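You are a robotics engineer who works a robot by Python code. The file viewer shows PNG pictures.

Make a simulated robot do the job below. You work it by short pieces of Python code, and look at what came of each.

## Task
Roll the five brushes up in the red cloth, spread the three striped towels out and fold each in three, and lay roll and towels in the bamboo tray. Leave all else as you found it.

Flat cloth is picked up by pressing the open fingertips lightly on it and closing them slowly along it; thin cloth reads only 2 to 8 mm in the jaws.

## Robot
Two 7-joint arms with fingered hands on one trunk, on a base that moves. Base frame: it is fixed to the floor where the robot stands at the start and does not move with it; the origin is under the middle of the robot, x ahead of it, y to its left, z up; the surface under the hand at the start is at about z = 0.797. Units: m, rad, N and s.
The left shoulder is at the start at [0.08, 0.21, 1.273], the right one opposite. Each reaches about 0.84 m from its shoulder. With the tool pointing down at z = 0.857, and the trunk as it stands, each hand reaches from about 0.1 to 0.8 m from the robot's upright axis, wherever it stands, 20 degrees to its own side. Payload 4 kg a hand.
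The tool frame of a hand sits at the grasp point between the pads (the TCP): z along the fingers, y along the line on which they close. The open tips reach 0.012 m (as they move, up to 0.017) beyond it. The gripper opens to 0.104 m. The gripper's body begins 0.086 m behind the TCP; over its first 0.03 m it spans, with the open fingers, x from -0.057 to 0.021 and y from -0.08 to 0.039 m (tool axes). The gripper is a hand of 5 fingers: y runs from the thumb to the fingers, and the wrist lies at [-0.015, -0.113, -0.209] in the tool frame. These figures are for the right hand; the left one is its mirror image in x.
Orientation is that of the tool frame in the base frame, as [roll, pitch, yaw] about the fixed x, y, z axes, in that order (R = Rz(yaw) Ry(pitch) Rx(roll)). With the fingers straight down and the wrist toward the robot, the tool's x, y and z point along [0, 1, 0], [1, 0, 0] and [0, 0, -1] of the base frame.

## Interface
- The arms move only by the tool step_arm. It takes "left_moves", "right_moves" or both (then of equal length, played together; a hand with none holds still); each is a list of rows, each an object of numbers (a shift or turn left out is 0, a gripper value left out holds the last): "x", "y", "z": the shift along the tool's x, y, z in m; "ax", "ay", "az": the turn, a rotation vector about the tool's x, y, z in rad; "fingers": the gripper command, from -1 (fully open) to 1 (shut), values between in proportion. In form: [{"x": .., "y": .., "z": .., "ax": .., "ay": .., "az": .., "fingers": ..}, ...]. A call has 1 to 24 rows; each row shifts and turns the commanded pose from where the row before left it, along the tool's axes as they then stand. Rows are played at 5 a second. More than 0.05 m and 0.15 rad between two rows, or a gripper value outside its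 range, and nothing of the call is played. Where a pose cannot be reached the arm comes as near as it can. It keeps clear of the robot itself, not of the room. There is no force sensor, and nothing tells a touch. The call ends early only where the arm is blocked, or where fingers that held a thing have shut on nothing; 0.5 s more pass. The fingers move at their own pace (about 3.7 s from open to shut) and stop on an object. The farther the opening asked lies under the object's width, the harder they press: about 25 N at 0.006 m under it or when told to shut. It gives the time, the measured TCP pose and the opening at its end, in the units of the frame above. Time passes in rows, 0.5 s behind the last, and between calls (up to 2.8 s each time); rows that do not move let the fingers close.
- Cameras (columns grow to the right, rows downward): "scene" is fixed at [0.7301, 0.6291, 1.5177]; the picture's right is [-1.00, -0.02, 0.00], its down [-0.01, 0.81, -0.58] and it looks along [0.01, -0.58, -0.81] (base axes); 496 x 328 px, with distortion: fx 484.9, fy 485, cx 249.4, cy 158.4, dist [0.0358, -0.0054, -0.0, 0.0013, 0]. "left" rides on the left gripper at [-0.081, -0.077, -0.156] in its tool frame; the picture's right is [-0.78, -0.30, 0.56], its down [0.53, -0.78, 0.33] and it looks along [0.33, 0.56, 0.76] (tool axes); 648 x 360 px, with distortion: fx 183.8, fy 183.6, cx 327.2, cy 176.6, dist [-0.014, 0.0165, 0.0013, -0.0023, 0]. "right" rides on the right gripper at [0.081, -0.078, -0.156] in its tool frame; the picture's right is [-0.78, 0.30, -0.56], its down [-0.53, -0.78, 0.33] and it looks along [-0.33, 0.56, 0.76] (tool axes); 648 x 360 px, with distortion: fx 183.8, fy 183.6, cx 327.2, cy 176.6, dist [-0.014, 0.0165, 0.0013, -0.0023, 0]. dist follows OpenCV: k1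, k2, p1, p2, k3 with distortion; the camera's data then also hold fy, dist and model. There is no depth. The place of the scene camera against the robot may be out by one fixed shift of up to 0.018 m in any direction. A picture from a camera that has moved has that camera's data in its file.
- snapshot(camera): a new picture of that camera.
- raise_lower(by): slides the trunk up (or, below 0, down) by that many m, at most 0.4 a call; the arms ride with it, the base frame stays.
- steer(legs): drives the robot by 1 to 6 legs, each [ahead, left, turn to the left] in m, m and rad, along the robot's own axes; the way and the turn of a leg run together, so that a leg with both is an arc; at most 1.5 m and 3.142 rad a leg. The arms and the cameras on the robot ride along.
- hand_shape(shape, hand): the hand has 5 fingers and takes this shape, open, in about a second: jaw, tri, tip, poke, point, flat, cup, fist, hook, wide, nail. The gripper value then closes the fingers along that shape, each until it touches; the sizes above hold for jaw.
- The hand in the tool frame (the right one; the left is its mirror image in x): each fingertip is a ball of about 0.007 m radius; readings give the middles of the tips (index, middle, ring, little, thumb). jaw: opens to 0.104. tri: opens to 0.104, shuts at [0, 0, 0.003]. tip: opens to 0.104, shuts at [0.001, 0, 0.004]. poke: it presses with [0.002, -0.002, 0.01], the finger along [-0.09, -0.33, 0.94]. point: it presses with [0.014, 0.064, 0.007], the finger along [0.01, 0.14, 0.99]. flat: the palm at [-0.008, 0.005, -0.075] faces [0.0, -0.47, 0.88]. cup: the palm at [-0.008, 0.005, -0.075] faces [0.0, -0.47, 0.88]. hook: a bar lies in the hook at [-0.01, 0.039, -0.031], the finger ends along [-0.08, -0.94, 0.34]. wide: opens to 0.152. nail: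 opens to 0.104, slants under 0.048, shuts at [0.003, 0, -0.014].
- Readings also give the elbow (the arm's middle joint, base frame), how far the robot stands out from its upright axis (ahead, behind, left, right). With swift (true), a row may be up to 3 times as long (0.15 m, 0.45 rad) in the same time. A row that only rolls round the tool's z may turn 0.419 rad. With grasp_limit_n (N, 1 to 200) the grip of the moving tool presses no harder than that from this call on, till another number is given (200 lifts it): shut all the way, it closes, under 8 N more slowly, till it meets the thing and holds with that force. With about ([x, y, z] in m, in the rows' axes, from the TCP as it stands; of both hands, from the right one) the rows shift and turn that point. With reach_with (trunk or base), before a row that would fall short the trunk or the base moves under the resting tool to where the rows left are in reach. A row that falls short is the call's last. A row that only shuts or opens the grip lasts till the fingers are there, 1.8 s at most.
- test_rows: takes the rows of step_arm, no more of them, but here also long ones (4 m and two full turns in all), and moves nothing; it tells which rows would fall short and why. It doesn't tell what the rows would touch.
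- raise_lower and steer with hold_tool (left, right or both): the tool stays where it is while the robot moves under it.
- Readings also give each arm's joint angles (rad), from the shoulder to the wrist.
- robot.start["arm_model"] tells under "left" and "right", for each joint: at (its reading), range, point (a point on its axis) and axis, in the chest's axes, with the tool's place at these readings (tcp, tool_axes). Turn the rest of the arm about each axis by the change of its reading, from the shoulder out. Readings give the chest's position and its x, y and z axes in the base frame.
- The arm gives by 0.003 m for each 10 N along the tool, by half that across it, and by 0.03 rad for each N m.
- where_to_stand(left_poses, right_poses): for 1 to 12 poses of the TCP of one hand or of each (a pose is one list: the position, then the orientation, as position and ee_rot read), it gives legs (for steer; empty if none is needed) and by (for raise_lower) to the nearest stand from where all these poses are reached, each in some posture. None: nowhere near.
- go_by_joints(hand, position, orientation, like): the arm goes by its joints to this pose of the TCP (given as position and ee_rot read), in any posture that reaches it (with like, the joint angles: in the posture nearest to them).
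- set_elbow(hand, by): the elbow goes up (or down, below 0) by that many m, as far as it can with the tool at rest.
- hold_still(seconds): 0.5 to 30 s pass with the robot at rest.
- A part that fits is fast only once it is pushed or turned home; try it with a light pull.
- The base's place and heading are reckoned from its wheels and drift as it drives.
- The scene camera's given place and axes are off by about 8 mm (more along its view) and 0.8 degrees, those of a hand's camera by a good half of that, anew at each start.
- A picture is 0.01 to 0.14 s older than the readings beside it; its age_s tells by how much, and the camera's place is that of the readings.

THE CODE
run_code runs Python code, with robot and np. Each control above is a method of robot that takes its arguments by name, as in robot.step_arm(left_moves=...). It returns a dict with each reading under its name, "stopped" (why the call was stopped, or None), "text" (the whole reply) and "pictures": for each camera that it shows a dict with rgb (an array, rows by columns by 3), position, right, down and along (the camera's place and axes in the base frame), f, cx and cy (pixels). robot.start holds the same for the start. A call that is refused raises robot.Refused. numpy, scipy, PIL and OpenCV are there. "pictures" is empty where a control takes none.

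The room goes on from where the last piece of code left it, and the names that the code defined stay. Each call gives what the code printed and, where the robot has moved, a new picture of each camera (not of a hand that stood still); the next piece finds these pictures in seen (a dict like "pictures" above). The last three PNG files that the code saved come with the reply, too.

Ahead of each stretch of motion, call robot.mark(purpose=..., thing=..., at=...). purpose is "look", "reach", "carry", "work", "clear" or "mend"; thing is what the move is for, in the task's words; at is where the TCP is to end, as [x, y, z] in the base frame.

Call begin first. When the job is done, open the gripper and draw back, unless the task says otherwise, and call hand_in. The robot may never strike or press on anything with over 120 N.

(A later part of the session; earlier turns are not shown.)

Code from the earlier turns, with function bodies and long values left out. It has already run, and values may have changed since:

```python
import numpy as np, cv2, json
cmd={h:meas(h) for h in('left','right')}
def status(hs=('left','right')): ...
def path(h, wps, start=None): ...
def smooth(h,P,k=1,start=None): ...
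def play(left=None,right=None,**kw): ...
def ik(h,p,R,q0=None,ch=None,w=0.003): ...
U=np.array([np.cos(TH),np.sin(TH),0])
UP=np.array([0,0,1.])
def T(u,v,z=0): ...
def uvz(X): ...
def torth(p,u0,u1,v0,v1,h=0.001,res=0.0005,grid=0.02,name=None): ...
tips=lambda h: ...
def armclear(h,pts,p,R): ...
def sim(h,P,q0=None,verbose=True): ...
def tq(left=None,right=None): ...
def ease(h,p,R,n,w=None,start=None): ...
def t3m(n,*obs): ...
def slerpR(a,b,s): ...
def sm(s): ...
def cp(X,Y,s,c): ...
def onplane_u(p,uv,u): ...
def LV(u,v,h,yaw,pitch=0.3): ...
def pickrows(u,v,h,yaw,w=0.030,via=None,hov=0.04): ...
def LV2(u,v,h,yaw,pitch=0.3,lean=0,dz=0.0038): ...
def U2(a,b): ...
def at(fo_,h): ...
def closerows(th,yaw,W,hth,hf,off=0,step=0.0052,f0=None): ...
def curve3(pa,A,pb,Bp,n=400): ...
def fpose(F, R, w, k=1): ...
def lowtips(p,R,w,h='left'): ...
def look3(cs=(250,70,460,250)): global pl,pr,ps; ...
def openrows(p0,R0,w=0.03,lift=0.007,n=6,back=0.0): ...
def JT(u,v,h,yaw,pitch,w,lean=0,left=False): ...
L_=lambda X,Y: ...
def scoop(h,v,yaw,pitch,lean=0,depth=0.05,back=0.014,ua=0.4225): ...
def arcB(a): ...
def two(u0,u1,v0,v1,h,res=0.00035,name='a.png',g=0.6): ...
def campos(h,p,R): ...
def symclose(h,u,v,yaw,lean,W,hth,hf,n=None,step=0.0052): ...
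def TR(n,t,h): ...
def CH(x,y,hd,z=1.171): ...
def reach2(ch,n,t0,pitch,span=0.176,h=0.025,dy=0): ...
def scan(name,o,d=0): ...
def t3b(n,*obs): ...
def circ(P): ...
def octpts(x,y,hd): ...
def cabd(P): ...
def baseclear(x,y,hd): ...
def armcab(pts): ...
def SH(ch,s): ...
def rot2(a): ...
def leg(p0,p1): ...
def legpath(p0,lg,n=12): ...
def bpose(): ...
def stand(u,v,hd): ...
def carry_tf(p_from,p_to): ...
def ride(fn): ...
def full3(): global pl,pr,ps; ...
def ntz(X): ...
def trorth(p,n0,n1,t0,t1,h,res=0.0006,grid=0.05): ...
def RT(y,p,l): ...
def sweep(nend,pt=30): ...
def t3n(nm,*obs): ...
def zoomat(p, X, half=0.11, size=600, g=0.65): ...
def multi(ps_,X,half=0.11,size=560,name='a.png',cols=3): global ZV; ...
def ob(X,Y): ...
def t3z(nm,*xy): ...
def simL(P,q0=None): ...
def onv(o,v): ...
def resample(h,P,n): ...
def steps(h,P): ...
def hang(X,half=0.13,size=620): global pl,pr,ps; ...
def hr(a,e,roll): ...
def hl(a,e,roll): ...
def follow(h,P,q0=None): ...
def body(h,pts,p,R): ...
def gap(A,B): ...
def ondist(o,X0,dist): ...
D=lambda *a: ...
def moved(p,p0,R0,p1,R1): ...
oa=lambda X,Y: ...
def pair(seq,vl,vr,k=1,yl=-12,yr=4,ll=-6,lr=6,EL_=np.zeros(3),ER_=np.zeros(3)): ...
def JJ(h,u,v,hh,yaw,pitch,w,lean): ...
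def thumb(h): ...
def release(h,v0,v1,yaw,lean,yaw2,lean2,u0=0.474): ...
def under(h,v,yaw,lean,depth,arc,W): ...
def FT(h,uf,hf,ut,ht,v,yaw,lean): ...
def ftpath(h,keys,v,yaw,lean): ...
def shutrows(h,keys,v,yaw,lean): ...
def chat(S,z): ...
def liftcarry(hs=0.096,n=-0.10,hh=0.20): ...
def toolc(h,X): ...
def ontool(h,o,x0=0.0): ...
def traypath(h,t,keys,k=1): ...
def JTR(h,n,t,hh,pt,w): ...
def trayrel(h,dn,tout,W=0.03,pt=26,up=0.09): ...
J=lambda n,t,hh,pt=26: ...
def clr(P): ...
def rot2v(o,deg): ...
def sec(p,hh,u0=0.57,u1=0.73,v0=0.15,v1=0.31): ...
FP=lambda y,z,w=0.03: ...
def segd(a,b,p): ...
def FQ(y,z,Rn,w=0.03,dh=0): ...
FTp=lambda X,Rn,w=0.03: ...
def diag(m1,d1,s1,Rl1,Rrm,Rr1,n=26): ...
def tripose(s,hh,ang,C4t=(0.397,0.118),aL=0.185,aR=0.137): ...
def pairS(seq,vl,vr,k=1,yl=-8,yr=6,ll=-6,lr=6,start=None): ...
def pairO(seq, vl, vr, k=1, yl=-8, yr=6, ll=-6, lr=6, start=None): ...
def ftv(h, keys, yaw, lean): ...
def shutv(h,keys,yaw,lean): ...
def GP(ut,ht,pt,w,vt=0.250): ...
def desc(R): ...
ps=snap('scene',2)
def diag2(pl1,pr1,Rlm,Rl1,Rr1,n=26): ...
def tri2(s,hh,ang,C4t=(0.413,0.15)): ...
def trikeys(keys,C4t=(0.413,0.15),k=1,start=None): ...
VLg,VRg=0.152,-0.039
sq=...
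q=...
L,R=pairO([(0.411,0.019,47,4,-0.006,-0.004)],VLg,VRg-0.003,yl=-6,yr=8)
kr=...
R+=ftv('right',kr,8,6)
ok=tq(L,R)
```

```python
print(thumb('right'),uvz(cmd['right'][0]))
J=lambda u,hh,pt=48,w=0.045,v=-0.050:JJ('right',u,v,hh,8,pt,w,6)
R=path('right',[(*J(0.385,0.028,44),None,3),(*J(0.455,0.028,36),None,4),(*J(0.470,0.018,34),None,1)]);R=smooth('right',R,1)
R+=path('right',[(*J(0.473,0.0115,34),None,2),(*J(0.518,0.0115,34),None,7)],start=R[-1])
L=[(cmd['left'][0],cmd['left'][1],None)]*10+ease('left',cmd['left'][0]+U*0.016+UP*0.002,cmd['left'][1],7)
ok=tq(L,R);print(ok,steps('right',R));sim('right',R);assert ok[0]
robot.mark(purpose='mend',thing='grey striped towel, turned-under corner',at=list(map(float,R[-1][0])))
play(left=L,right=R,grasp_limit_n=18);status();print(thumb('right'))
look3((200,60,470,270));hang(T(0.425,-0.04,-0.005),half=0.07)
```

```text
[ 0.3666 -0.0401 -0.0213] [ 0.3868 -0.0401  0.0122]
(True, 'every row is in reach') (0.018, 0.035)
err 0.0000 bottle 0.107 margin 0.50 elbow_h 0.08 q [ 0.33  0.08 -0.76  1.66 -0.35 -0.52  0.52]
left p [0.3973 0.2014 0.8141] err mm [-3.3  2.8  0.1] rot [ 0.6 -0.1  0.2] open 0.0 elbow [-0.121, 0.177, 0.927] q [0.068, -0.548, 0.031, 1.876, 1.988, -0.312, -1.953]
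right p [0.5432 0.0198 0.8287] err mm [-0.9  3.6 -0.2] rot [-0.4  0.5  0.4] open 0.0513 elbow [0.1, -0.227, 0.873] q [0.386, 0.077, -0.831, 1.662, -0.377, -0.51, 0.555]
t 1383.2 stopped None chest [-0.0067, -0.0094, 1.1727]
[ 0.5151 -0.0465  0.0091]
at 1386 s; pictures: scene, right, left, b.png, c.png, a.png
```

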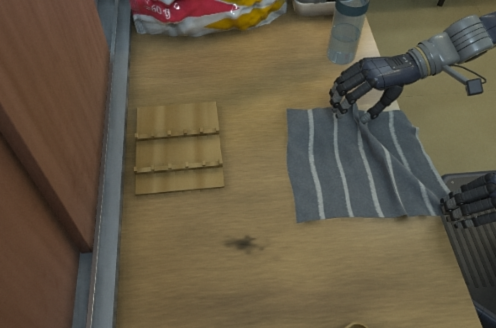

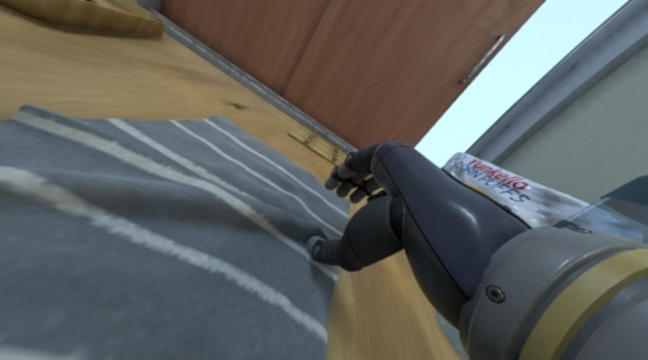

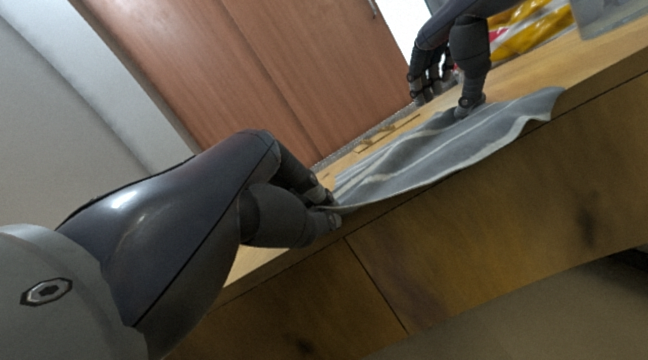

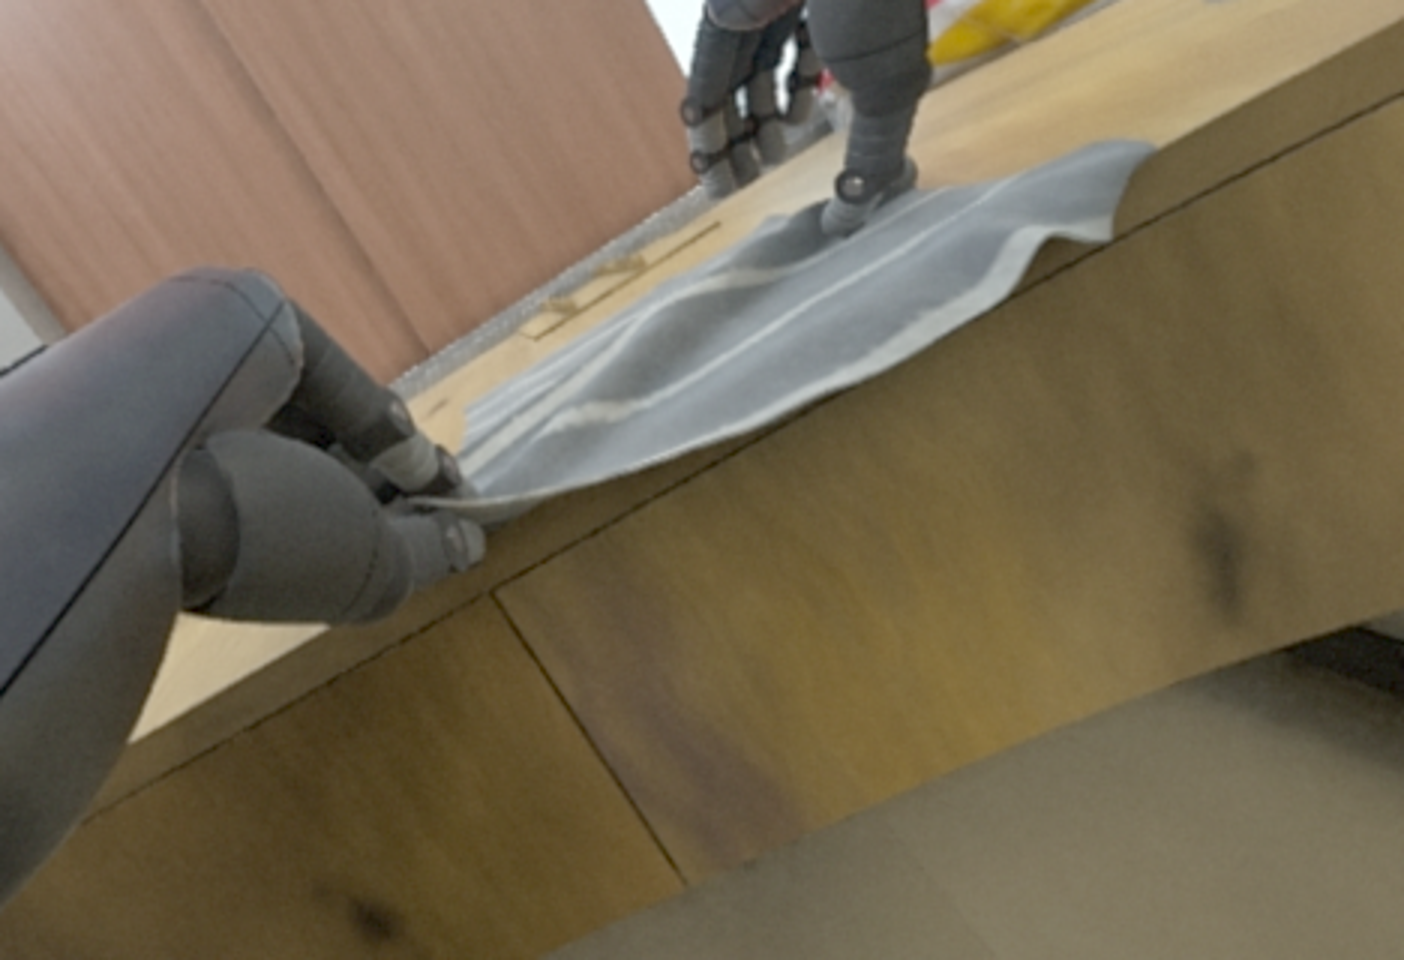

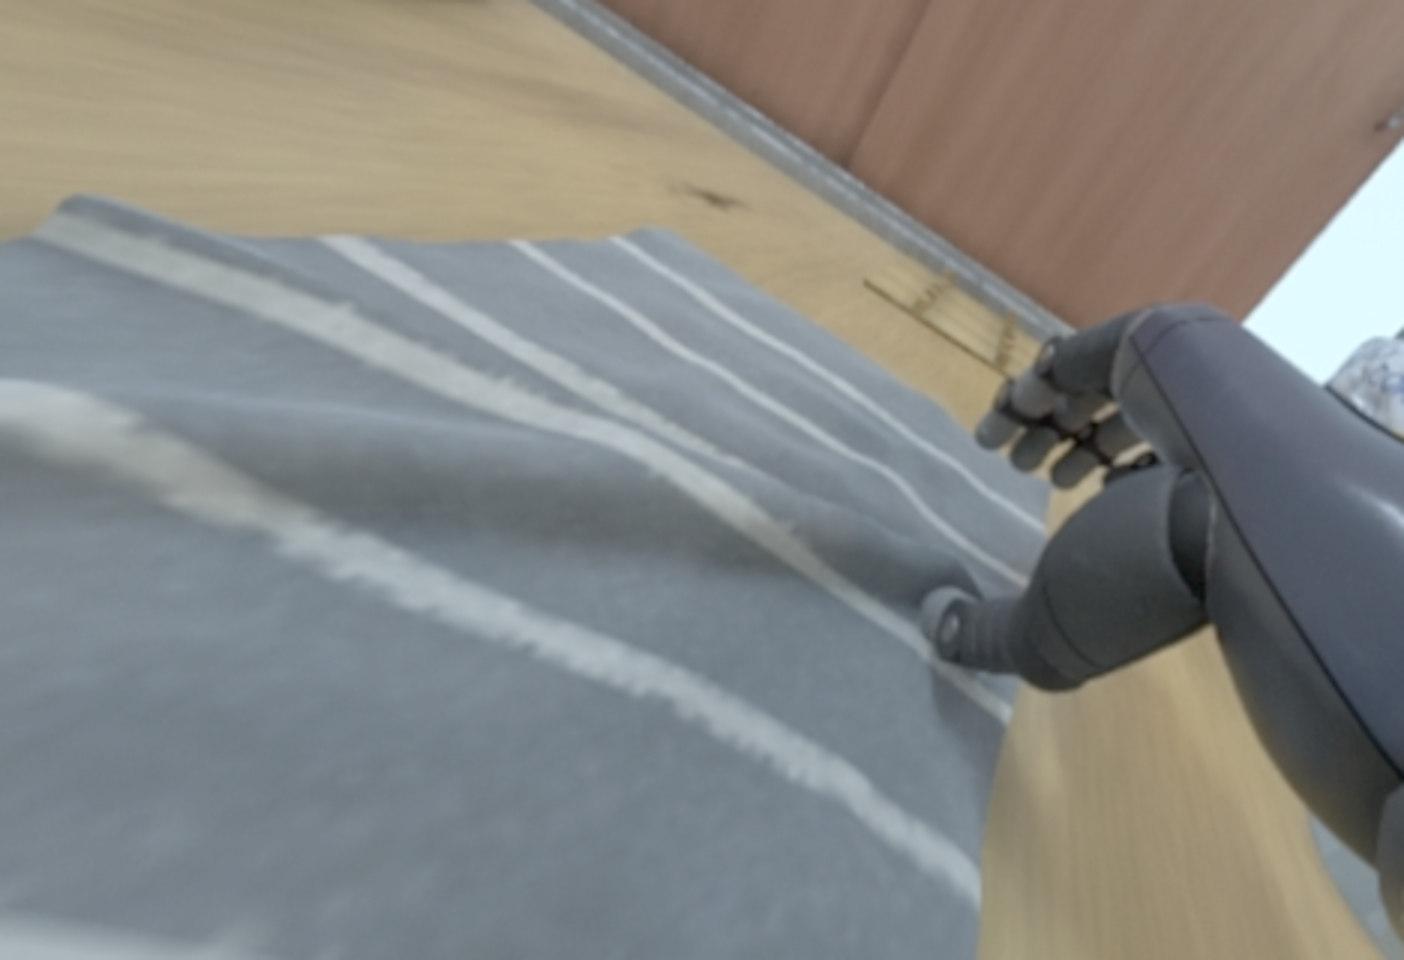

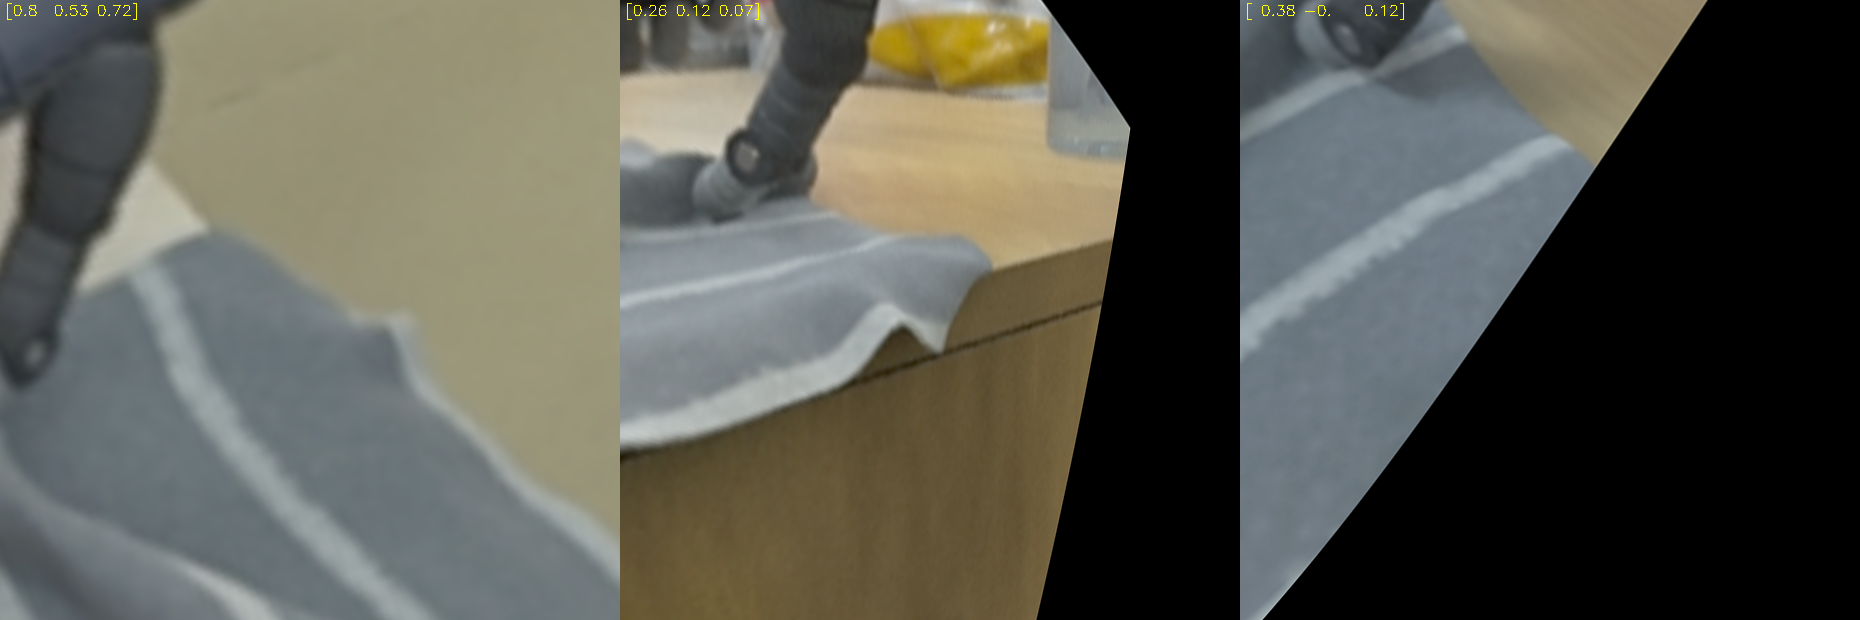

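```python
J=lambda u,hh,pt=48,w=0.045,v=-0.050:JJ('right',u,v,hh,8,pt,w,6)
R=path('right',[(*J(0.508,0.032,34),0.045,2),(*J(0.40,0.036,42),0.045,4),(*J(0.378,0.012,47),0.045,2),(*J(0.377,-0.017,50),0.045,2)]);R=smooth('right',R,1)
ok=tq(None,R);print(ok,steps('right',R));sim('right',R);assert ok[0]
robot.mark(purpose='reach',thing='grey striped towel, hem corner',at=list(map(float,R[-1][0])))
play(right=R,grasp_limit_n=18);status();print(thumb('right'))
hang(T(0.425,-0.04,-0.005),half=0.055)
```

```text
(True, 'every row is in reach') (0.028, 0.044)
err 0.0000 bottle 0.109 margin 0.52 elbow_h 0.08 q [ 0.36 -0.63 -0.52  1.75 -0.46  0.31  0.2 ]
left p [0.3976 0.2017 0.8144] err mm [-3.   3.1  0.4] rot [ 0.6 -0.2  0.3] open 0.0 elbow [-0.121, 0.177, 0.927] q [0.066, -0.548, 0.033, 1.878, 1.986, -0.311, -1.95]
right p [0.397  0.003  0.8015] err mm [-1.   4.4 -4.6] rot [-0.5  0.1  0.4] open 0.0453 elbow [-0.093, -0.163, 0.943] q [0.403, -0.644, -0.536, 1.73, -0.489, 0.358, 0.213]
t 1391.5 stopped None chest [-0.0065, -0.0093, 1.1726]
[ 0.3772 -0.0446 -0.0207]
at 1392 s; pictures: scene, right, a.png
```

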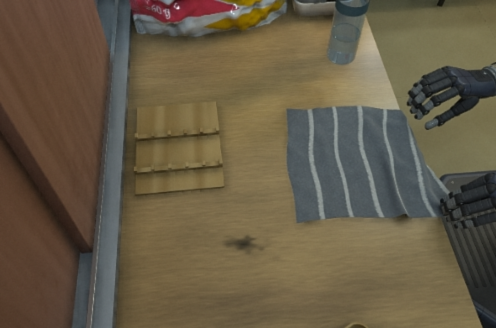

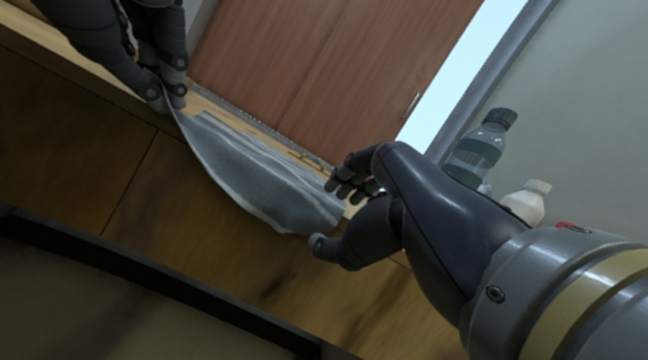

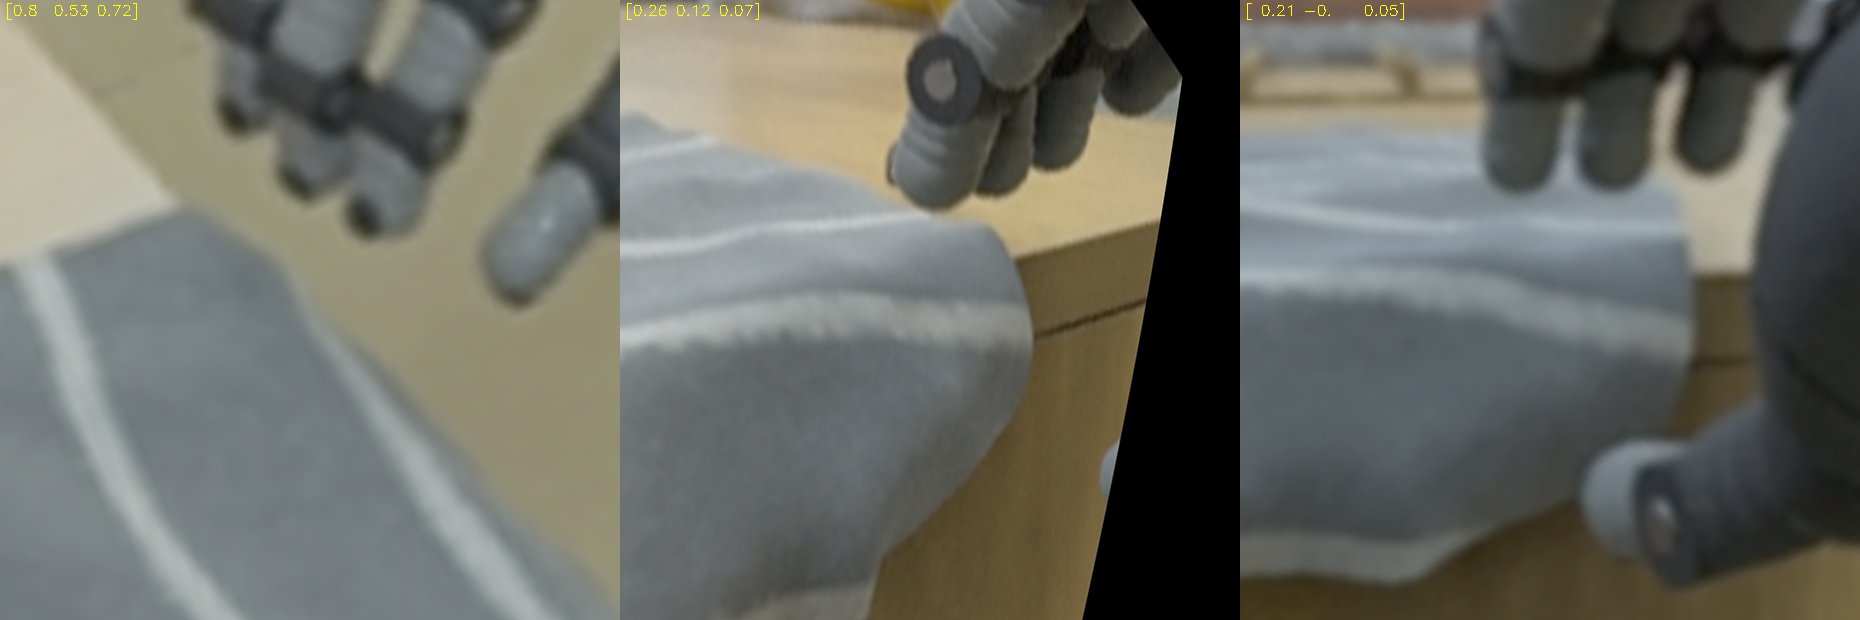

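```python
torth(ps,0.38,0.78,-0.14,0.24,res=0.0005,grid=0.05,name='b.png')
J=lambda u,hh,pt=48,w=0.045,v=-0.035,y=12:JJ('right',u,v,hh,y,pt,w,6)
R=path('right',[(*J(0.385,0.03,45),None,3),(*J(0.50,0.05,36),None,5),(*J(0.615,0.034,32),None,5),(*J(0.628,0.019,32),None,1)]);R=smooth('right',R,1)
R+=path('right',[(*J(0.631,0.012,32),None,2),(*J(0.686,0.012,32),None,8)],start=R[-1])
R+=path('right',[(*J(0.684,0.035,32),None,2)],start=R[-1])
L=[(cmd['left'][0],cmd['left'][1],None)]*17+ease('left',cmd['left'][0]+U*0.016+UP*0.004,cmd['left'][1],7)
ok=tq(L,R);print(ok,steps('right',R));sim('right',R);print(min(np.linalg.norm(a[0]-b[0]) for a,b in zip(L,R)))
```

```text
(True, 'every row is in reach') (0.024, 0.037)
err 0.0000 bottle 0.040 margin 0.54 elbow_h 0.08 q [ 0.04  0.69 -0.57  1.02  0.05 -0.44  0.41]
0.18637557833813395
at 1392 s; pictures: scene, b.png
```

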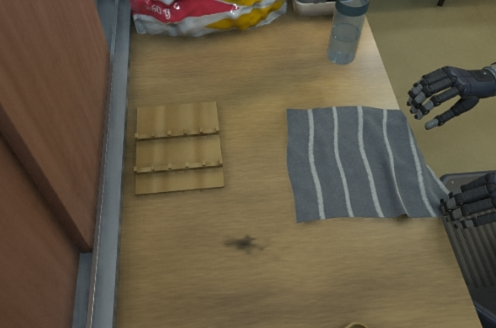

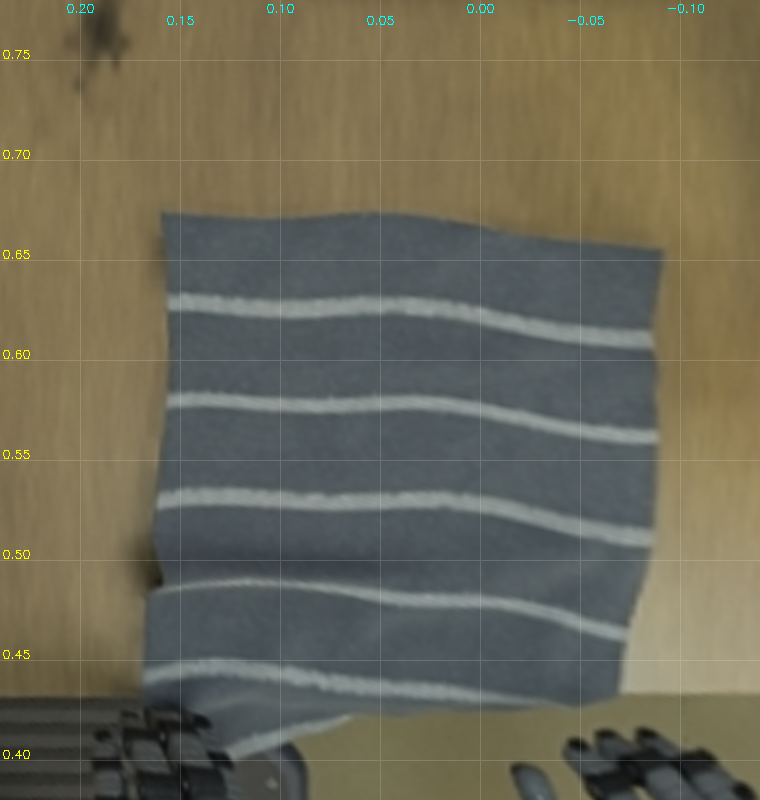

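```python
J=lambda u,hh,pt=48,w=0.045,v=-0.052,y=2:JJ('right',u,v,hh,y,pt,w,6)
R=path('right',[(*J(0.385,0.03,45,y=7),None,3),(*J(0.50,0.05,36,y=4),None,5),(*J(0.615,0.034,32),None,5),(*J(0.628,0.019,32),None,1)]);R=smooth('right',R,1)
R+=path('right',[(*J(0.631,0.012,32),None,2),(*J(0.686,0.012,32,v=-0.047),None,8)],start=R[-1])
R+=path('right',[(*J(0.684,0.035,32,v=-0.047),None,2)],start=R[-1])
ok=tq(L,R);print(ok,steps('right',R));sim('right',R);assert ok[0]
mc=min(armclear('right',ik('right',p,Q,np.array([0.04,0.69,-0.57,1.02,0.05,-0.44,0.41]))[3],p,Q) for p,Q,_ in R[-8:]);print(mc);assert mc>0.03
robot.mark(purpose='mend',thing='grey striped towel, turned-under corner',at=list(map(float,R[-1][0])))
play(left=L,right=R,grasp_limit_n=18);status();print(thumb('right'))
look3((200,60,470,270));hang(T(0.435,-0.04,-0.005),half=0.07)
```

```text
(True, 'every row is in reach') (0.024, 0.033)
err 0.0000 bottle 0.051 margin 0.52 elbow_h 0.08 q [ 0.13  0.74 -0.85  1.05 -0.3  -0.58  1.  ]
0.06133359473156057
left p [0.4141 0.2031 0.8186] err mm [-2.4  2.7  0.6] rot [ 0.6 -0.2  0.3] open 0.0 elbow [-0.109, 0.19, 0.918] q [-0.007, -0.496, 0.066, 1.869, 1.92, -0.26, -1.855]
right p [0.7085 0.0385 0.8473] err mm [-1.3  2.9 -4.3] rot [-0.2  0.3  0.3] open 0.0462 elbow [0.3, -0.245, 0.956] q [0.195, 0.796, -1.04, 1.058, -0.298, -0.607, 1.169]
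t 1397.7 stopped None chest [-0.0051, -0.0093, 1.1728]
[ 0.682  -0.0437  0.0306]
at 1398 s; pictures: scene, right, left, b.png, c.png, a.png
```

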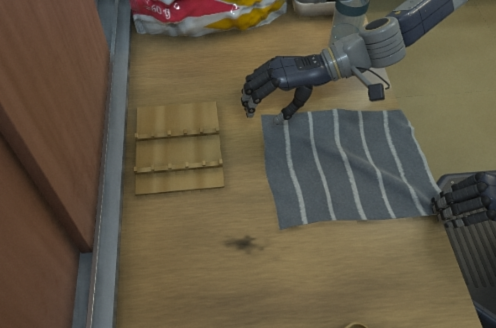

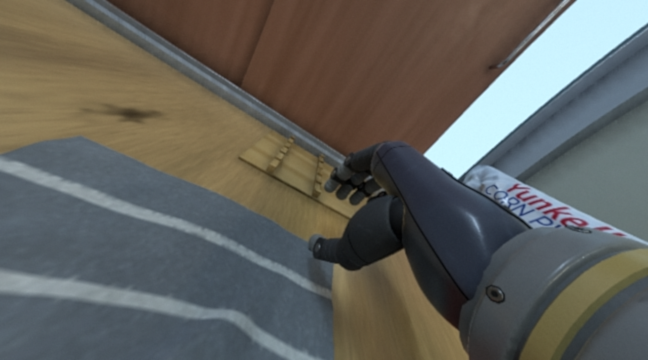

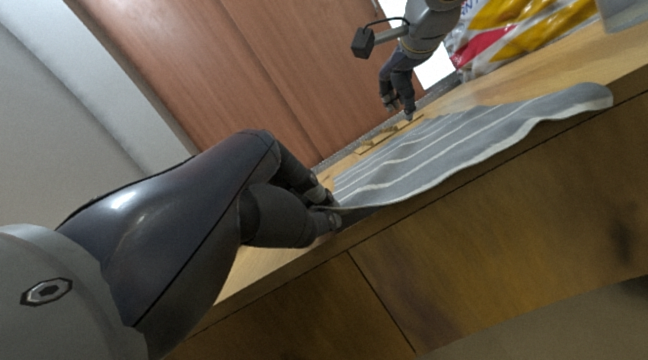

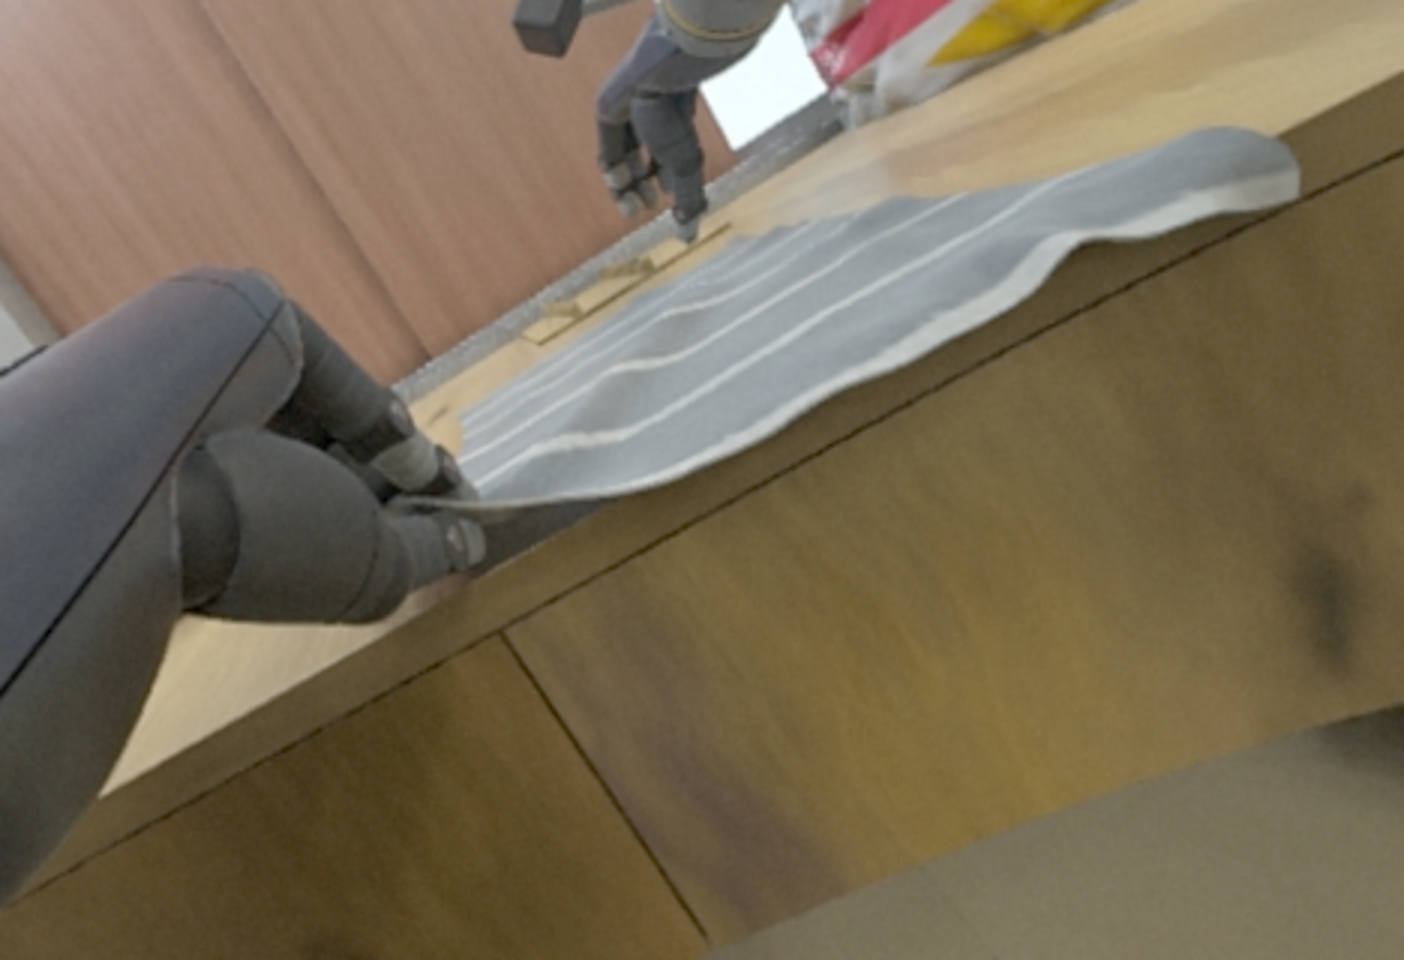

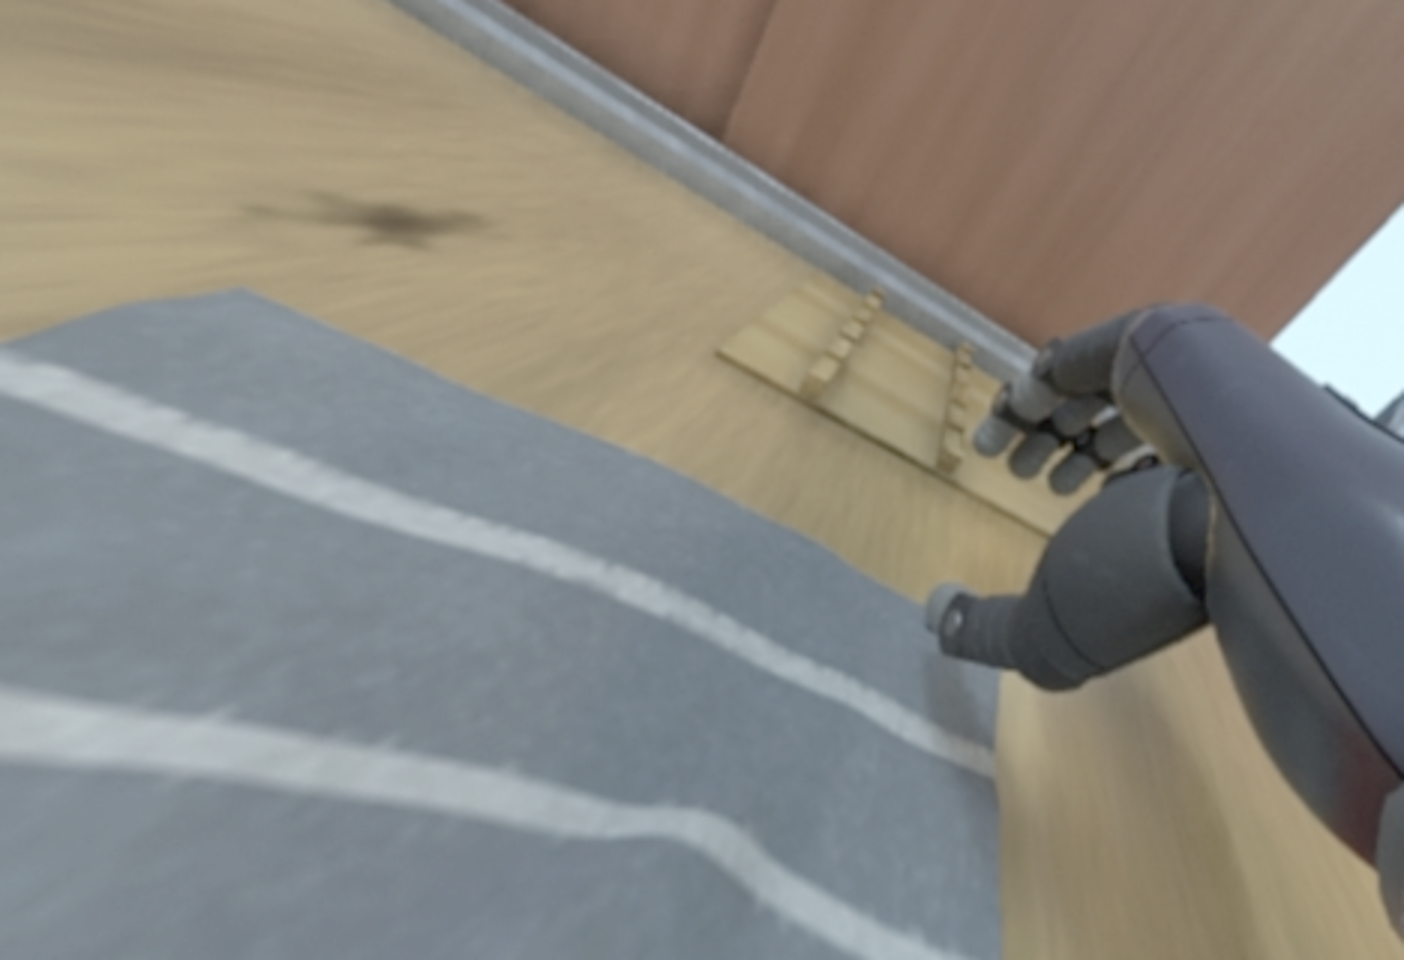

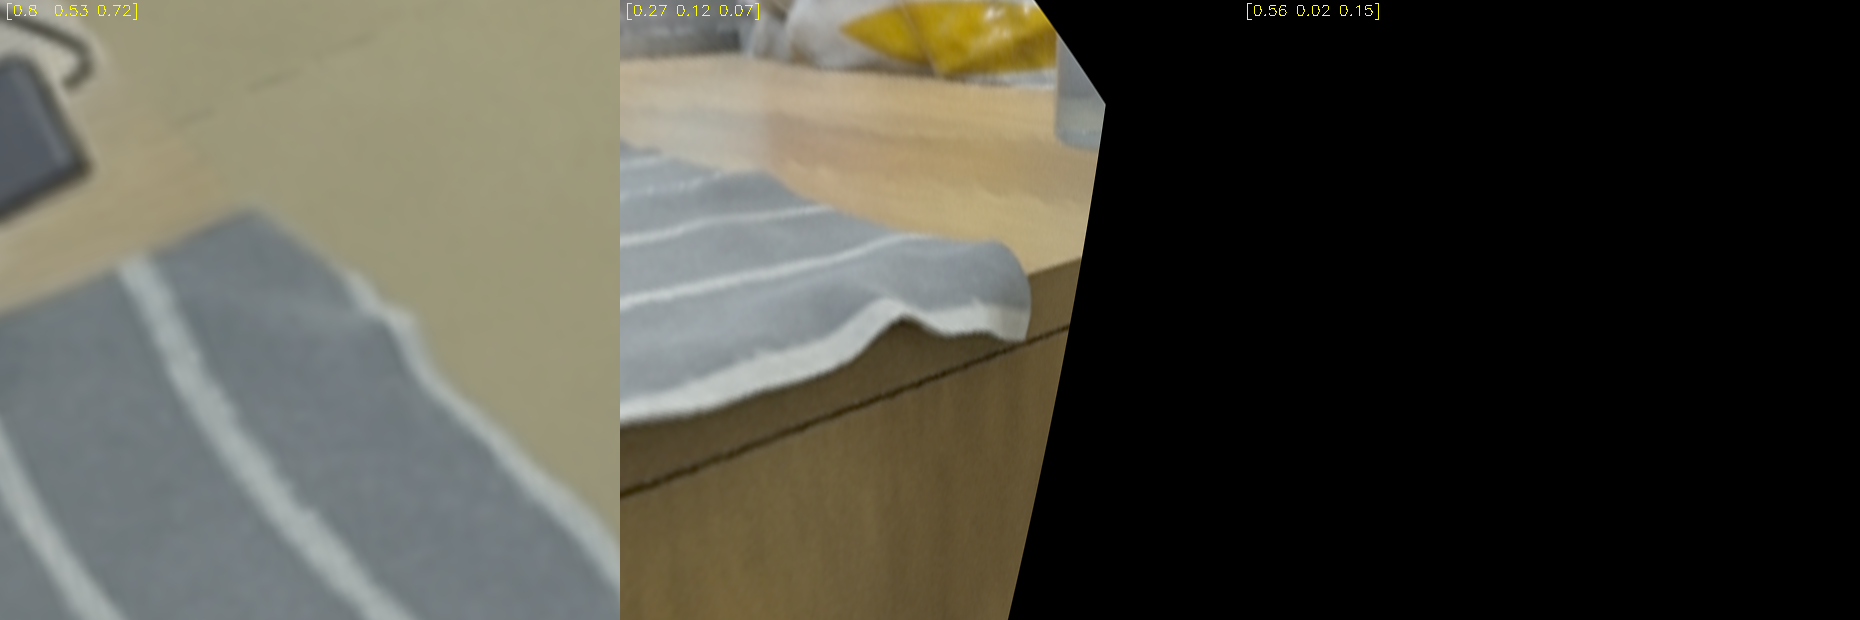

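```python
J=lambda u,hh,pt=48,w=0.045,v=-0.045,y=6:JJ('right',u,v,hh,y,pt,w,6)
R=path('right',[(*J(0.64,0.055,32,y=2),0.045,2),(*J(0.50,0.055,36,y=4),0.045,5),(*J(0.395,0.036,44),0.042,4),(*J(0.381,0.010,47,0.04),0.04,2),(*J(0.383,-0.017,50,0.04),0.04,2)]);R=smooth('right',R,1)
ok=tq(None,R);print(ok,steps('right',R));sim('right',R);assert ok[0]
robot.mark(purpose='reach',thing='grey striped towel, hem corner',at=list(map(float,R[-1][0])))
play(right=R,grasp_limit_n=18);status();print(thumb('right'))
hang(T(0.425,-0.04,-0.005),half=0.05);torth(ps,0.38,0.78,-0.14,0.24,res=0.0005,grid=0.05,name='b.png');None
```

```text
(True, 'every row is in reach') (0.028, 0.036)
err 0.0001 bottle 0.057 margin 0.46 elbow_h 0.08 q [ 0.53 -0.68 -0.6   1.73 -0.62  0.36  0.27]
left p [0.414  0.2029 0.8182] err mm [-2.5  2.5  0.2] rot [ 0.6 -0.1  0.2] open 0.0 elbow [-0.109, 0.191, 0.918] q [-0.01, -0.492, 0.07, 1.866, 1.916, -0.257, -1.852]
right p [0.4011 0.0077 0.7988] err mm [-0.8  4.4 -5.4] rot [-0.3  0.6  0.3] open 0.0408 elbow [-0.03, -0.281, 0.909] q [-0.368, -0.436, -0.279, 1.703, -2.138, -0.513, 2.171]
t 1403.1 stopped None chest [-0.0062, -0.0096, 1.1725]
[ 0.3822 -0.0403 -0.0232]
at 1403 s; pictures: scene, right, a.png, b.png
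```

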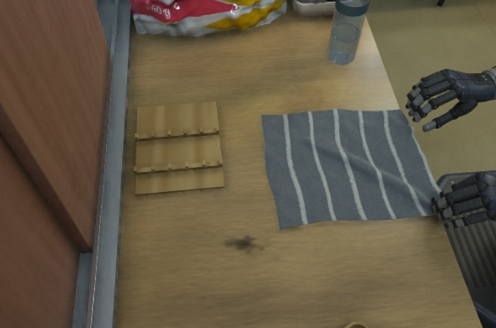

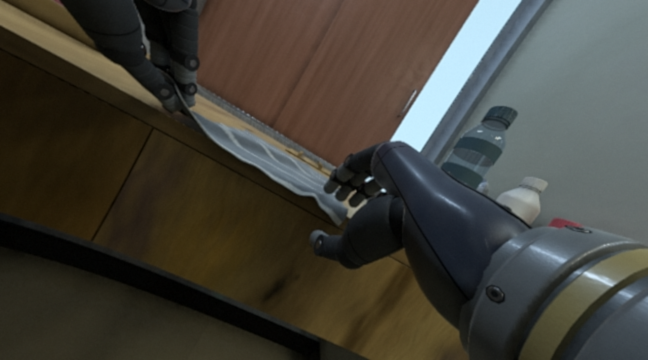

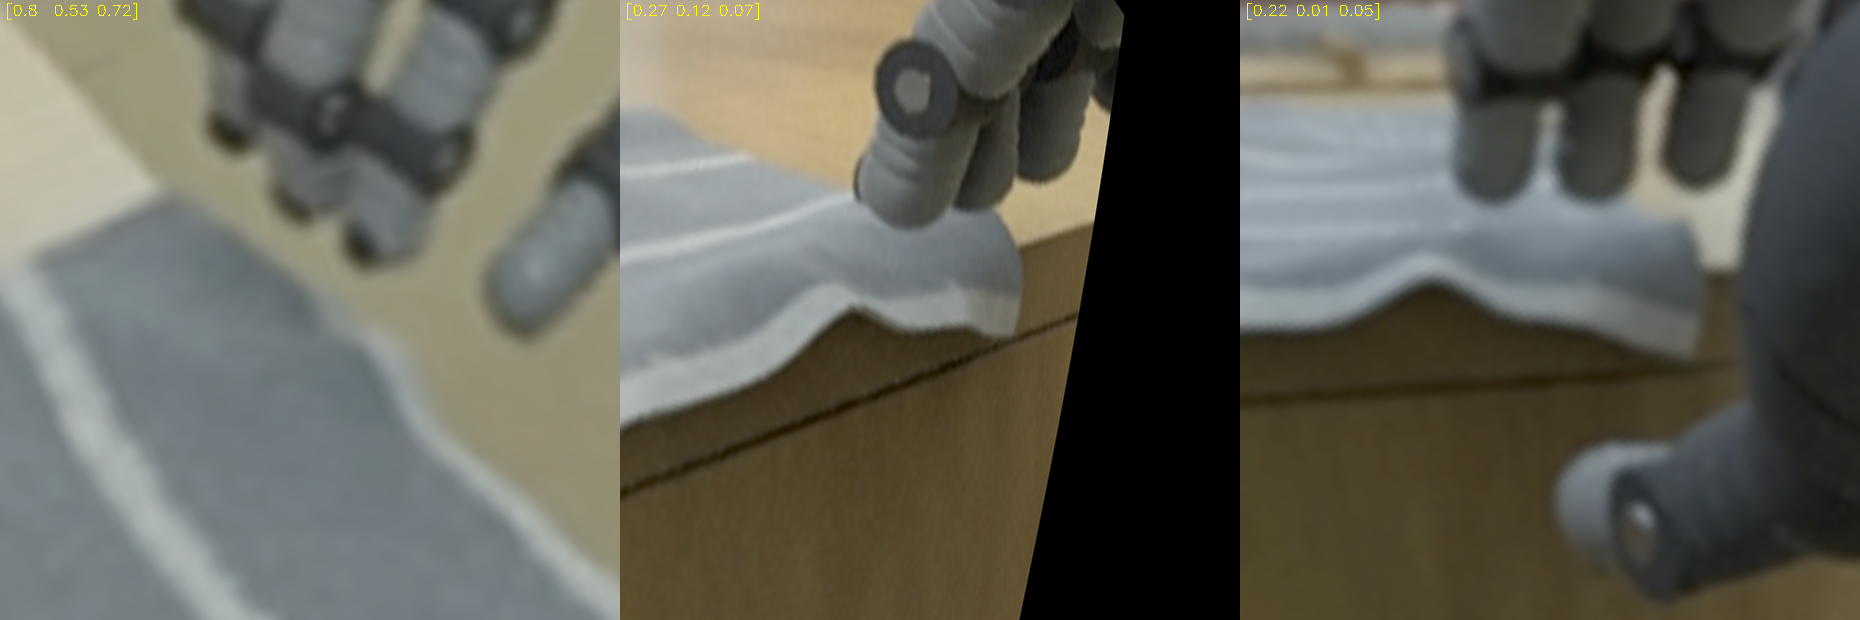

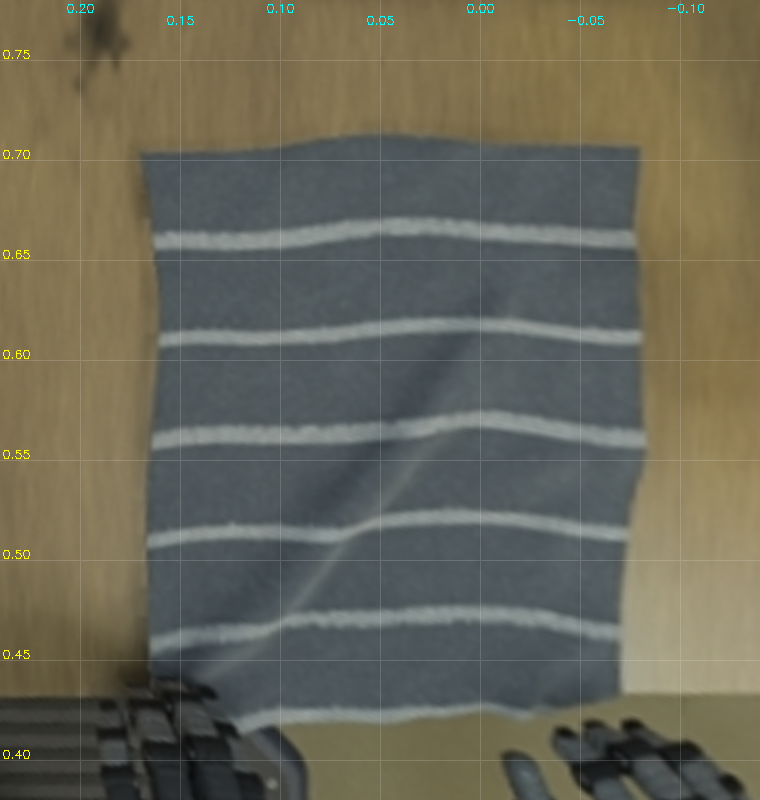

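```python
t3z('tip',(1016,338),(1695,360));t3z('kink',(855,308),(1432,282));t3z('mid',(930,330),(1570,322))
dh=0.0045
kr=[(0.418,0.0248-dh+dh,0.383,-0.017,-0.045),(0.436,0.018+dh,0.400,-0.023+dh,-0.036,3),(0.452,0.014+dh,0.421,-0.023+dh,-0.034,3),(0.453,0.0078+dh,0.4225,-0.022+dh,-0.034,1),(0.444,0.0076+dh,0.423,-0.018+dh,-0.034,2),(0.436,0.0076+dh,0.4225,-0.0145+dh,-0.034,2),(0.439,0.0125+dh,0.4225,-0.010+dh,-0.036,2),(0.439,0.0135+dh,0.422,-0.008+dh,-0.051,3)]
R=ftv('right',kr,6,6)
R2=shutv('right',[kr[-1][:5],(0.431,0.0085+dh,0.4208,-0.003+dh,-0.051,3)],6,6);R+=R2+[(R2[-1][0],R2[-1][1],1.0)]
ok=tq(None,R);print(ok,steps('right',R));sim('right',R)
for b in R: print(uvz(b[0]).round(3),round((1-b[2])*0.052,4),end=' | ')
assert ok[0] and steps('right',R)[1]<0.15
robot.mark(purpose='reach',thing='grey striped towel, hem corner',at=list(map(float,R[-1][0])))
play(right=R,grasp_limit_n=18);status();print(thumb('right'),[toolc('right',t) for t in tips('right')])
hang(T(0.425,-0.04,0.0),half=0.05)
```

```text
tip [ 0.429 -0.066 -0.017] [0.8 0.8]
kink [ 0.421 -0.021  0.001] [0.1 0.1]
mid [ 0.429 -0.044 -0.009] [1.1 1.1]
(True, 'every row is in reach') (0.007, 0.097)
err 0.0001 bottle 0.186 margin 0.50 elbow_h 0.10 q [-0.39 -0.38 -0.2   1.69 -2.17 -0.46  2.21]
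[ 0.405 -0.039  0.007] 0.0399 | [ 0.411 -0.036  0.006] 0.0399 | [ 0.417 -0.033  0.006] 0.04 | [ 0.423 -0.033  0.005] 0.0379 | [ 0.429 -0.032  0.004] 0.0358 | [ 0.435 -0.031  0.004] 0.0337 | [ 0.437 -0.031  0.001] 0.028 | [ 0.435 -0.032  0.002] 0.0232 | [ 0.432 -0.032  0.003] 0.0185 | [ 0.43  -0.032  0.004] 0.0148 | [ 0.428 -0.032  0.004] 0.0135 | [ 0.429 -0.033  0.007] 0.0135 | [ 0.429 -0.034  0.009] 0.0135 | [ 0.429 -0.039  0.01 ] 0.0135 | [ 0.429 -0.044  0.01 ] 0.0135 | [ 0.429 -0.049  0.011] 0.0135 | [ 0.428 -0.049  0.011] 0.0 | [ 0.426 -0.049  0.011] 0.0 | [ 0.425 -0.05   0.011] 0.0 | [ 0.425 -0.05   0.011] 0.0 | left p [0.4138 0.203  0.8183] err mm [-2.7  2.6  0.3] rot [ 0.6 -0.2  0.3] open 0.0 elbow [-0.109, 0.191, 0.918] q [-0.009, -0.492, 0.068, 1.866, 1.918, -0.258, -1.854]
right p [0.4267 0.0033 0.8049] err mm [-0.9  4.4 -2.9] rot [-0.5  0.1  0.3] open 0.0 elbow [-0.019, -0.272, 0.902] q [-0.356, -0.382, -0.232, 1.67, -2.213, -0.482, 2.251]
t 1407.6 stopped None chest [-0.0065, -0.0095, 1.1729]
[ 0.4237 -0.0468 -0.0008] [array([0.006 , 0.0029, 0.0044]), array([-0.0112,  0.005 ,  0.0051]), array([-0.0288,  0.0021,  0.0016]), array([-0.0432,  0.0021, -0.0124]), array([-0.0009, -0.0058,  0.0051])]
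at 1408 s; pictures: scene, right, a.png
```

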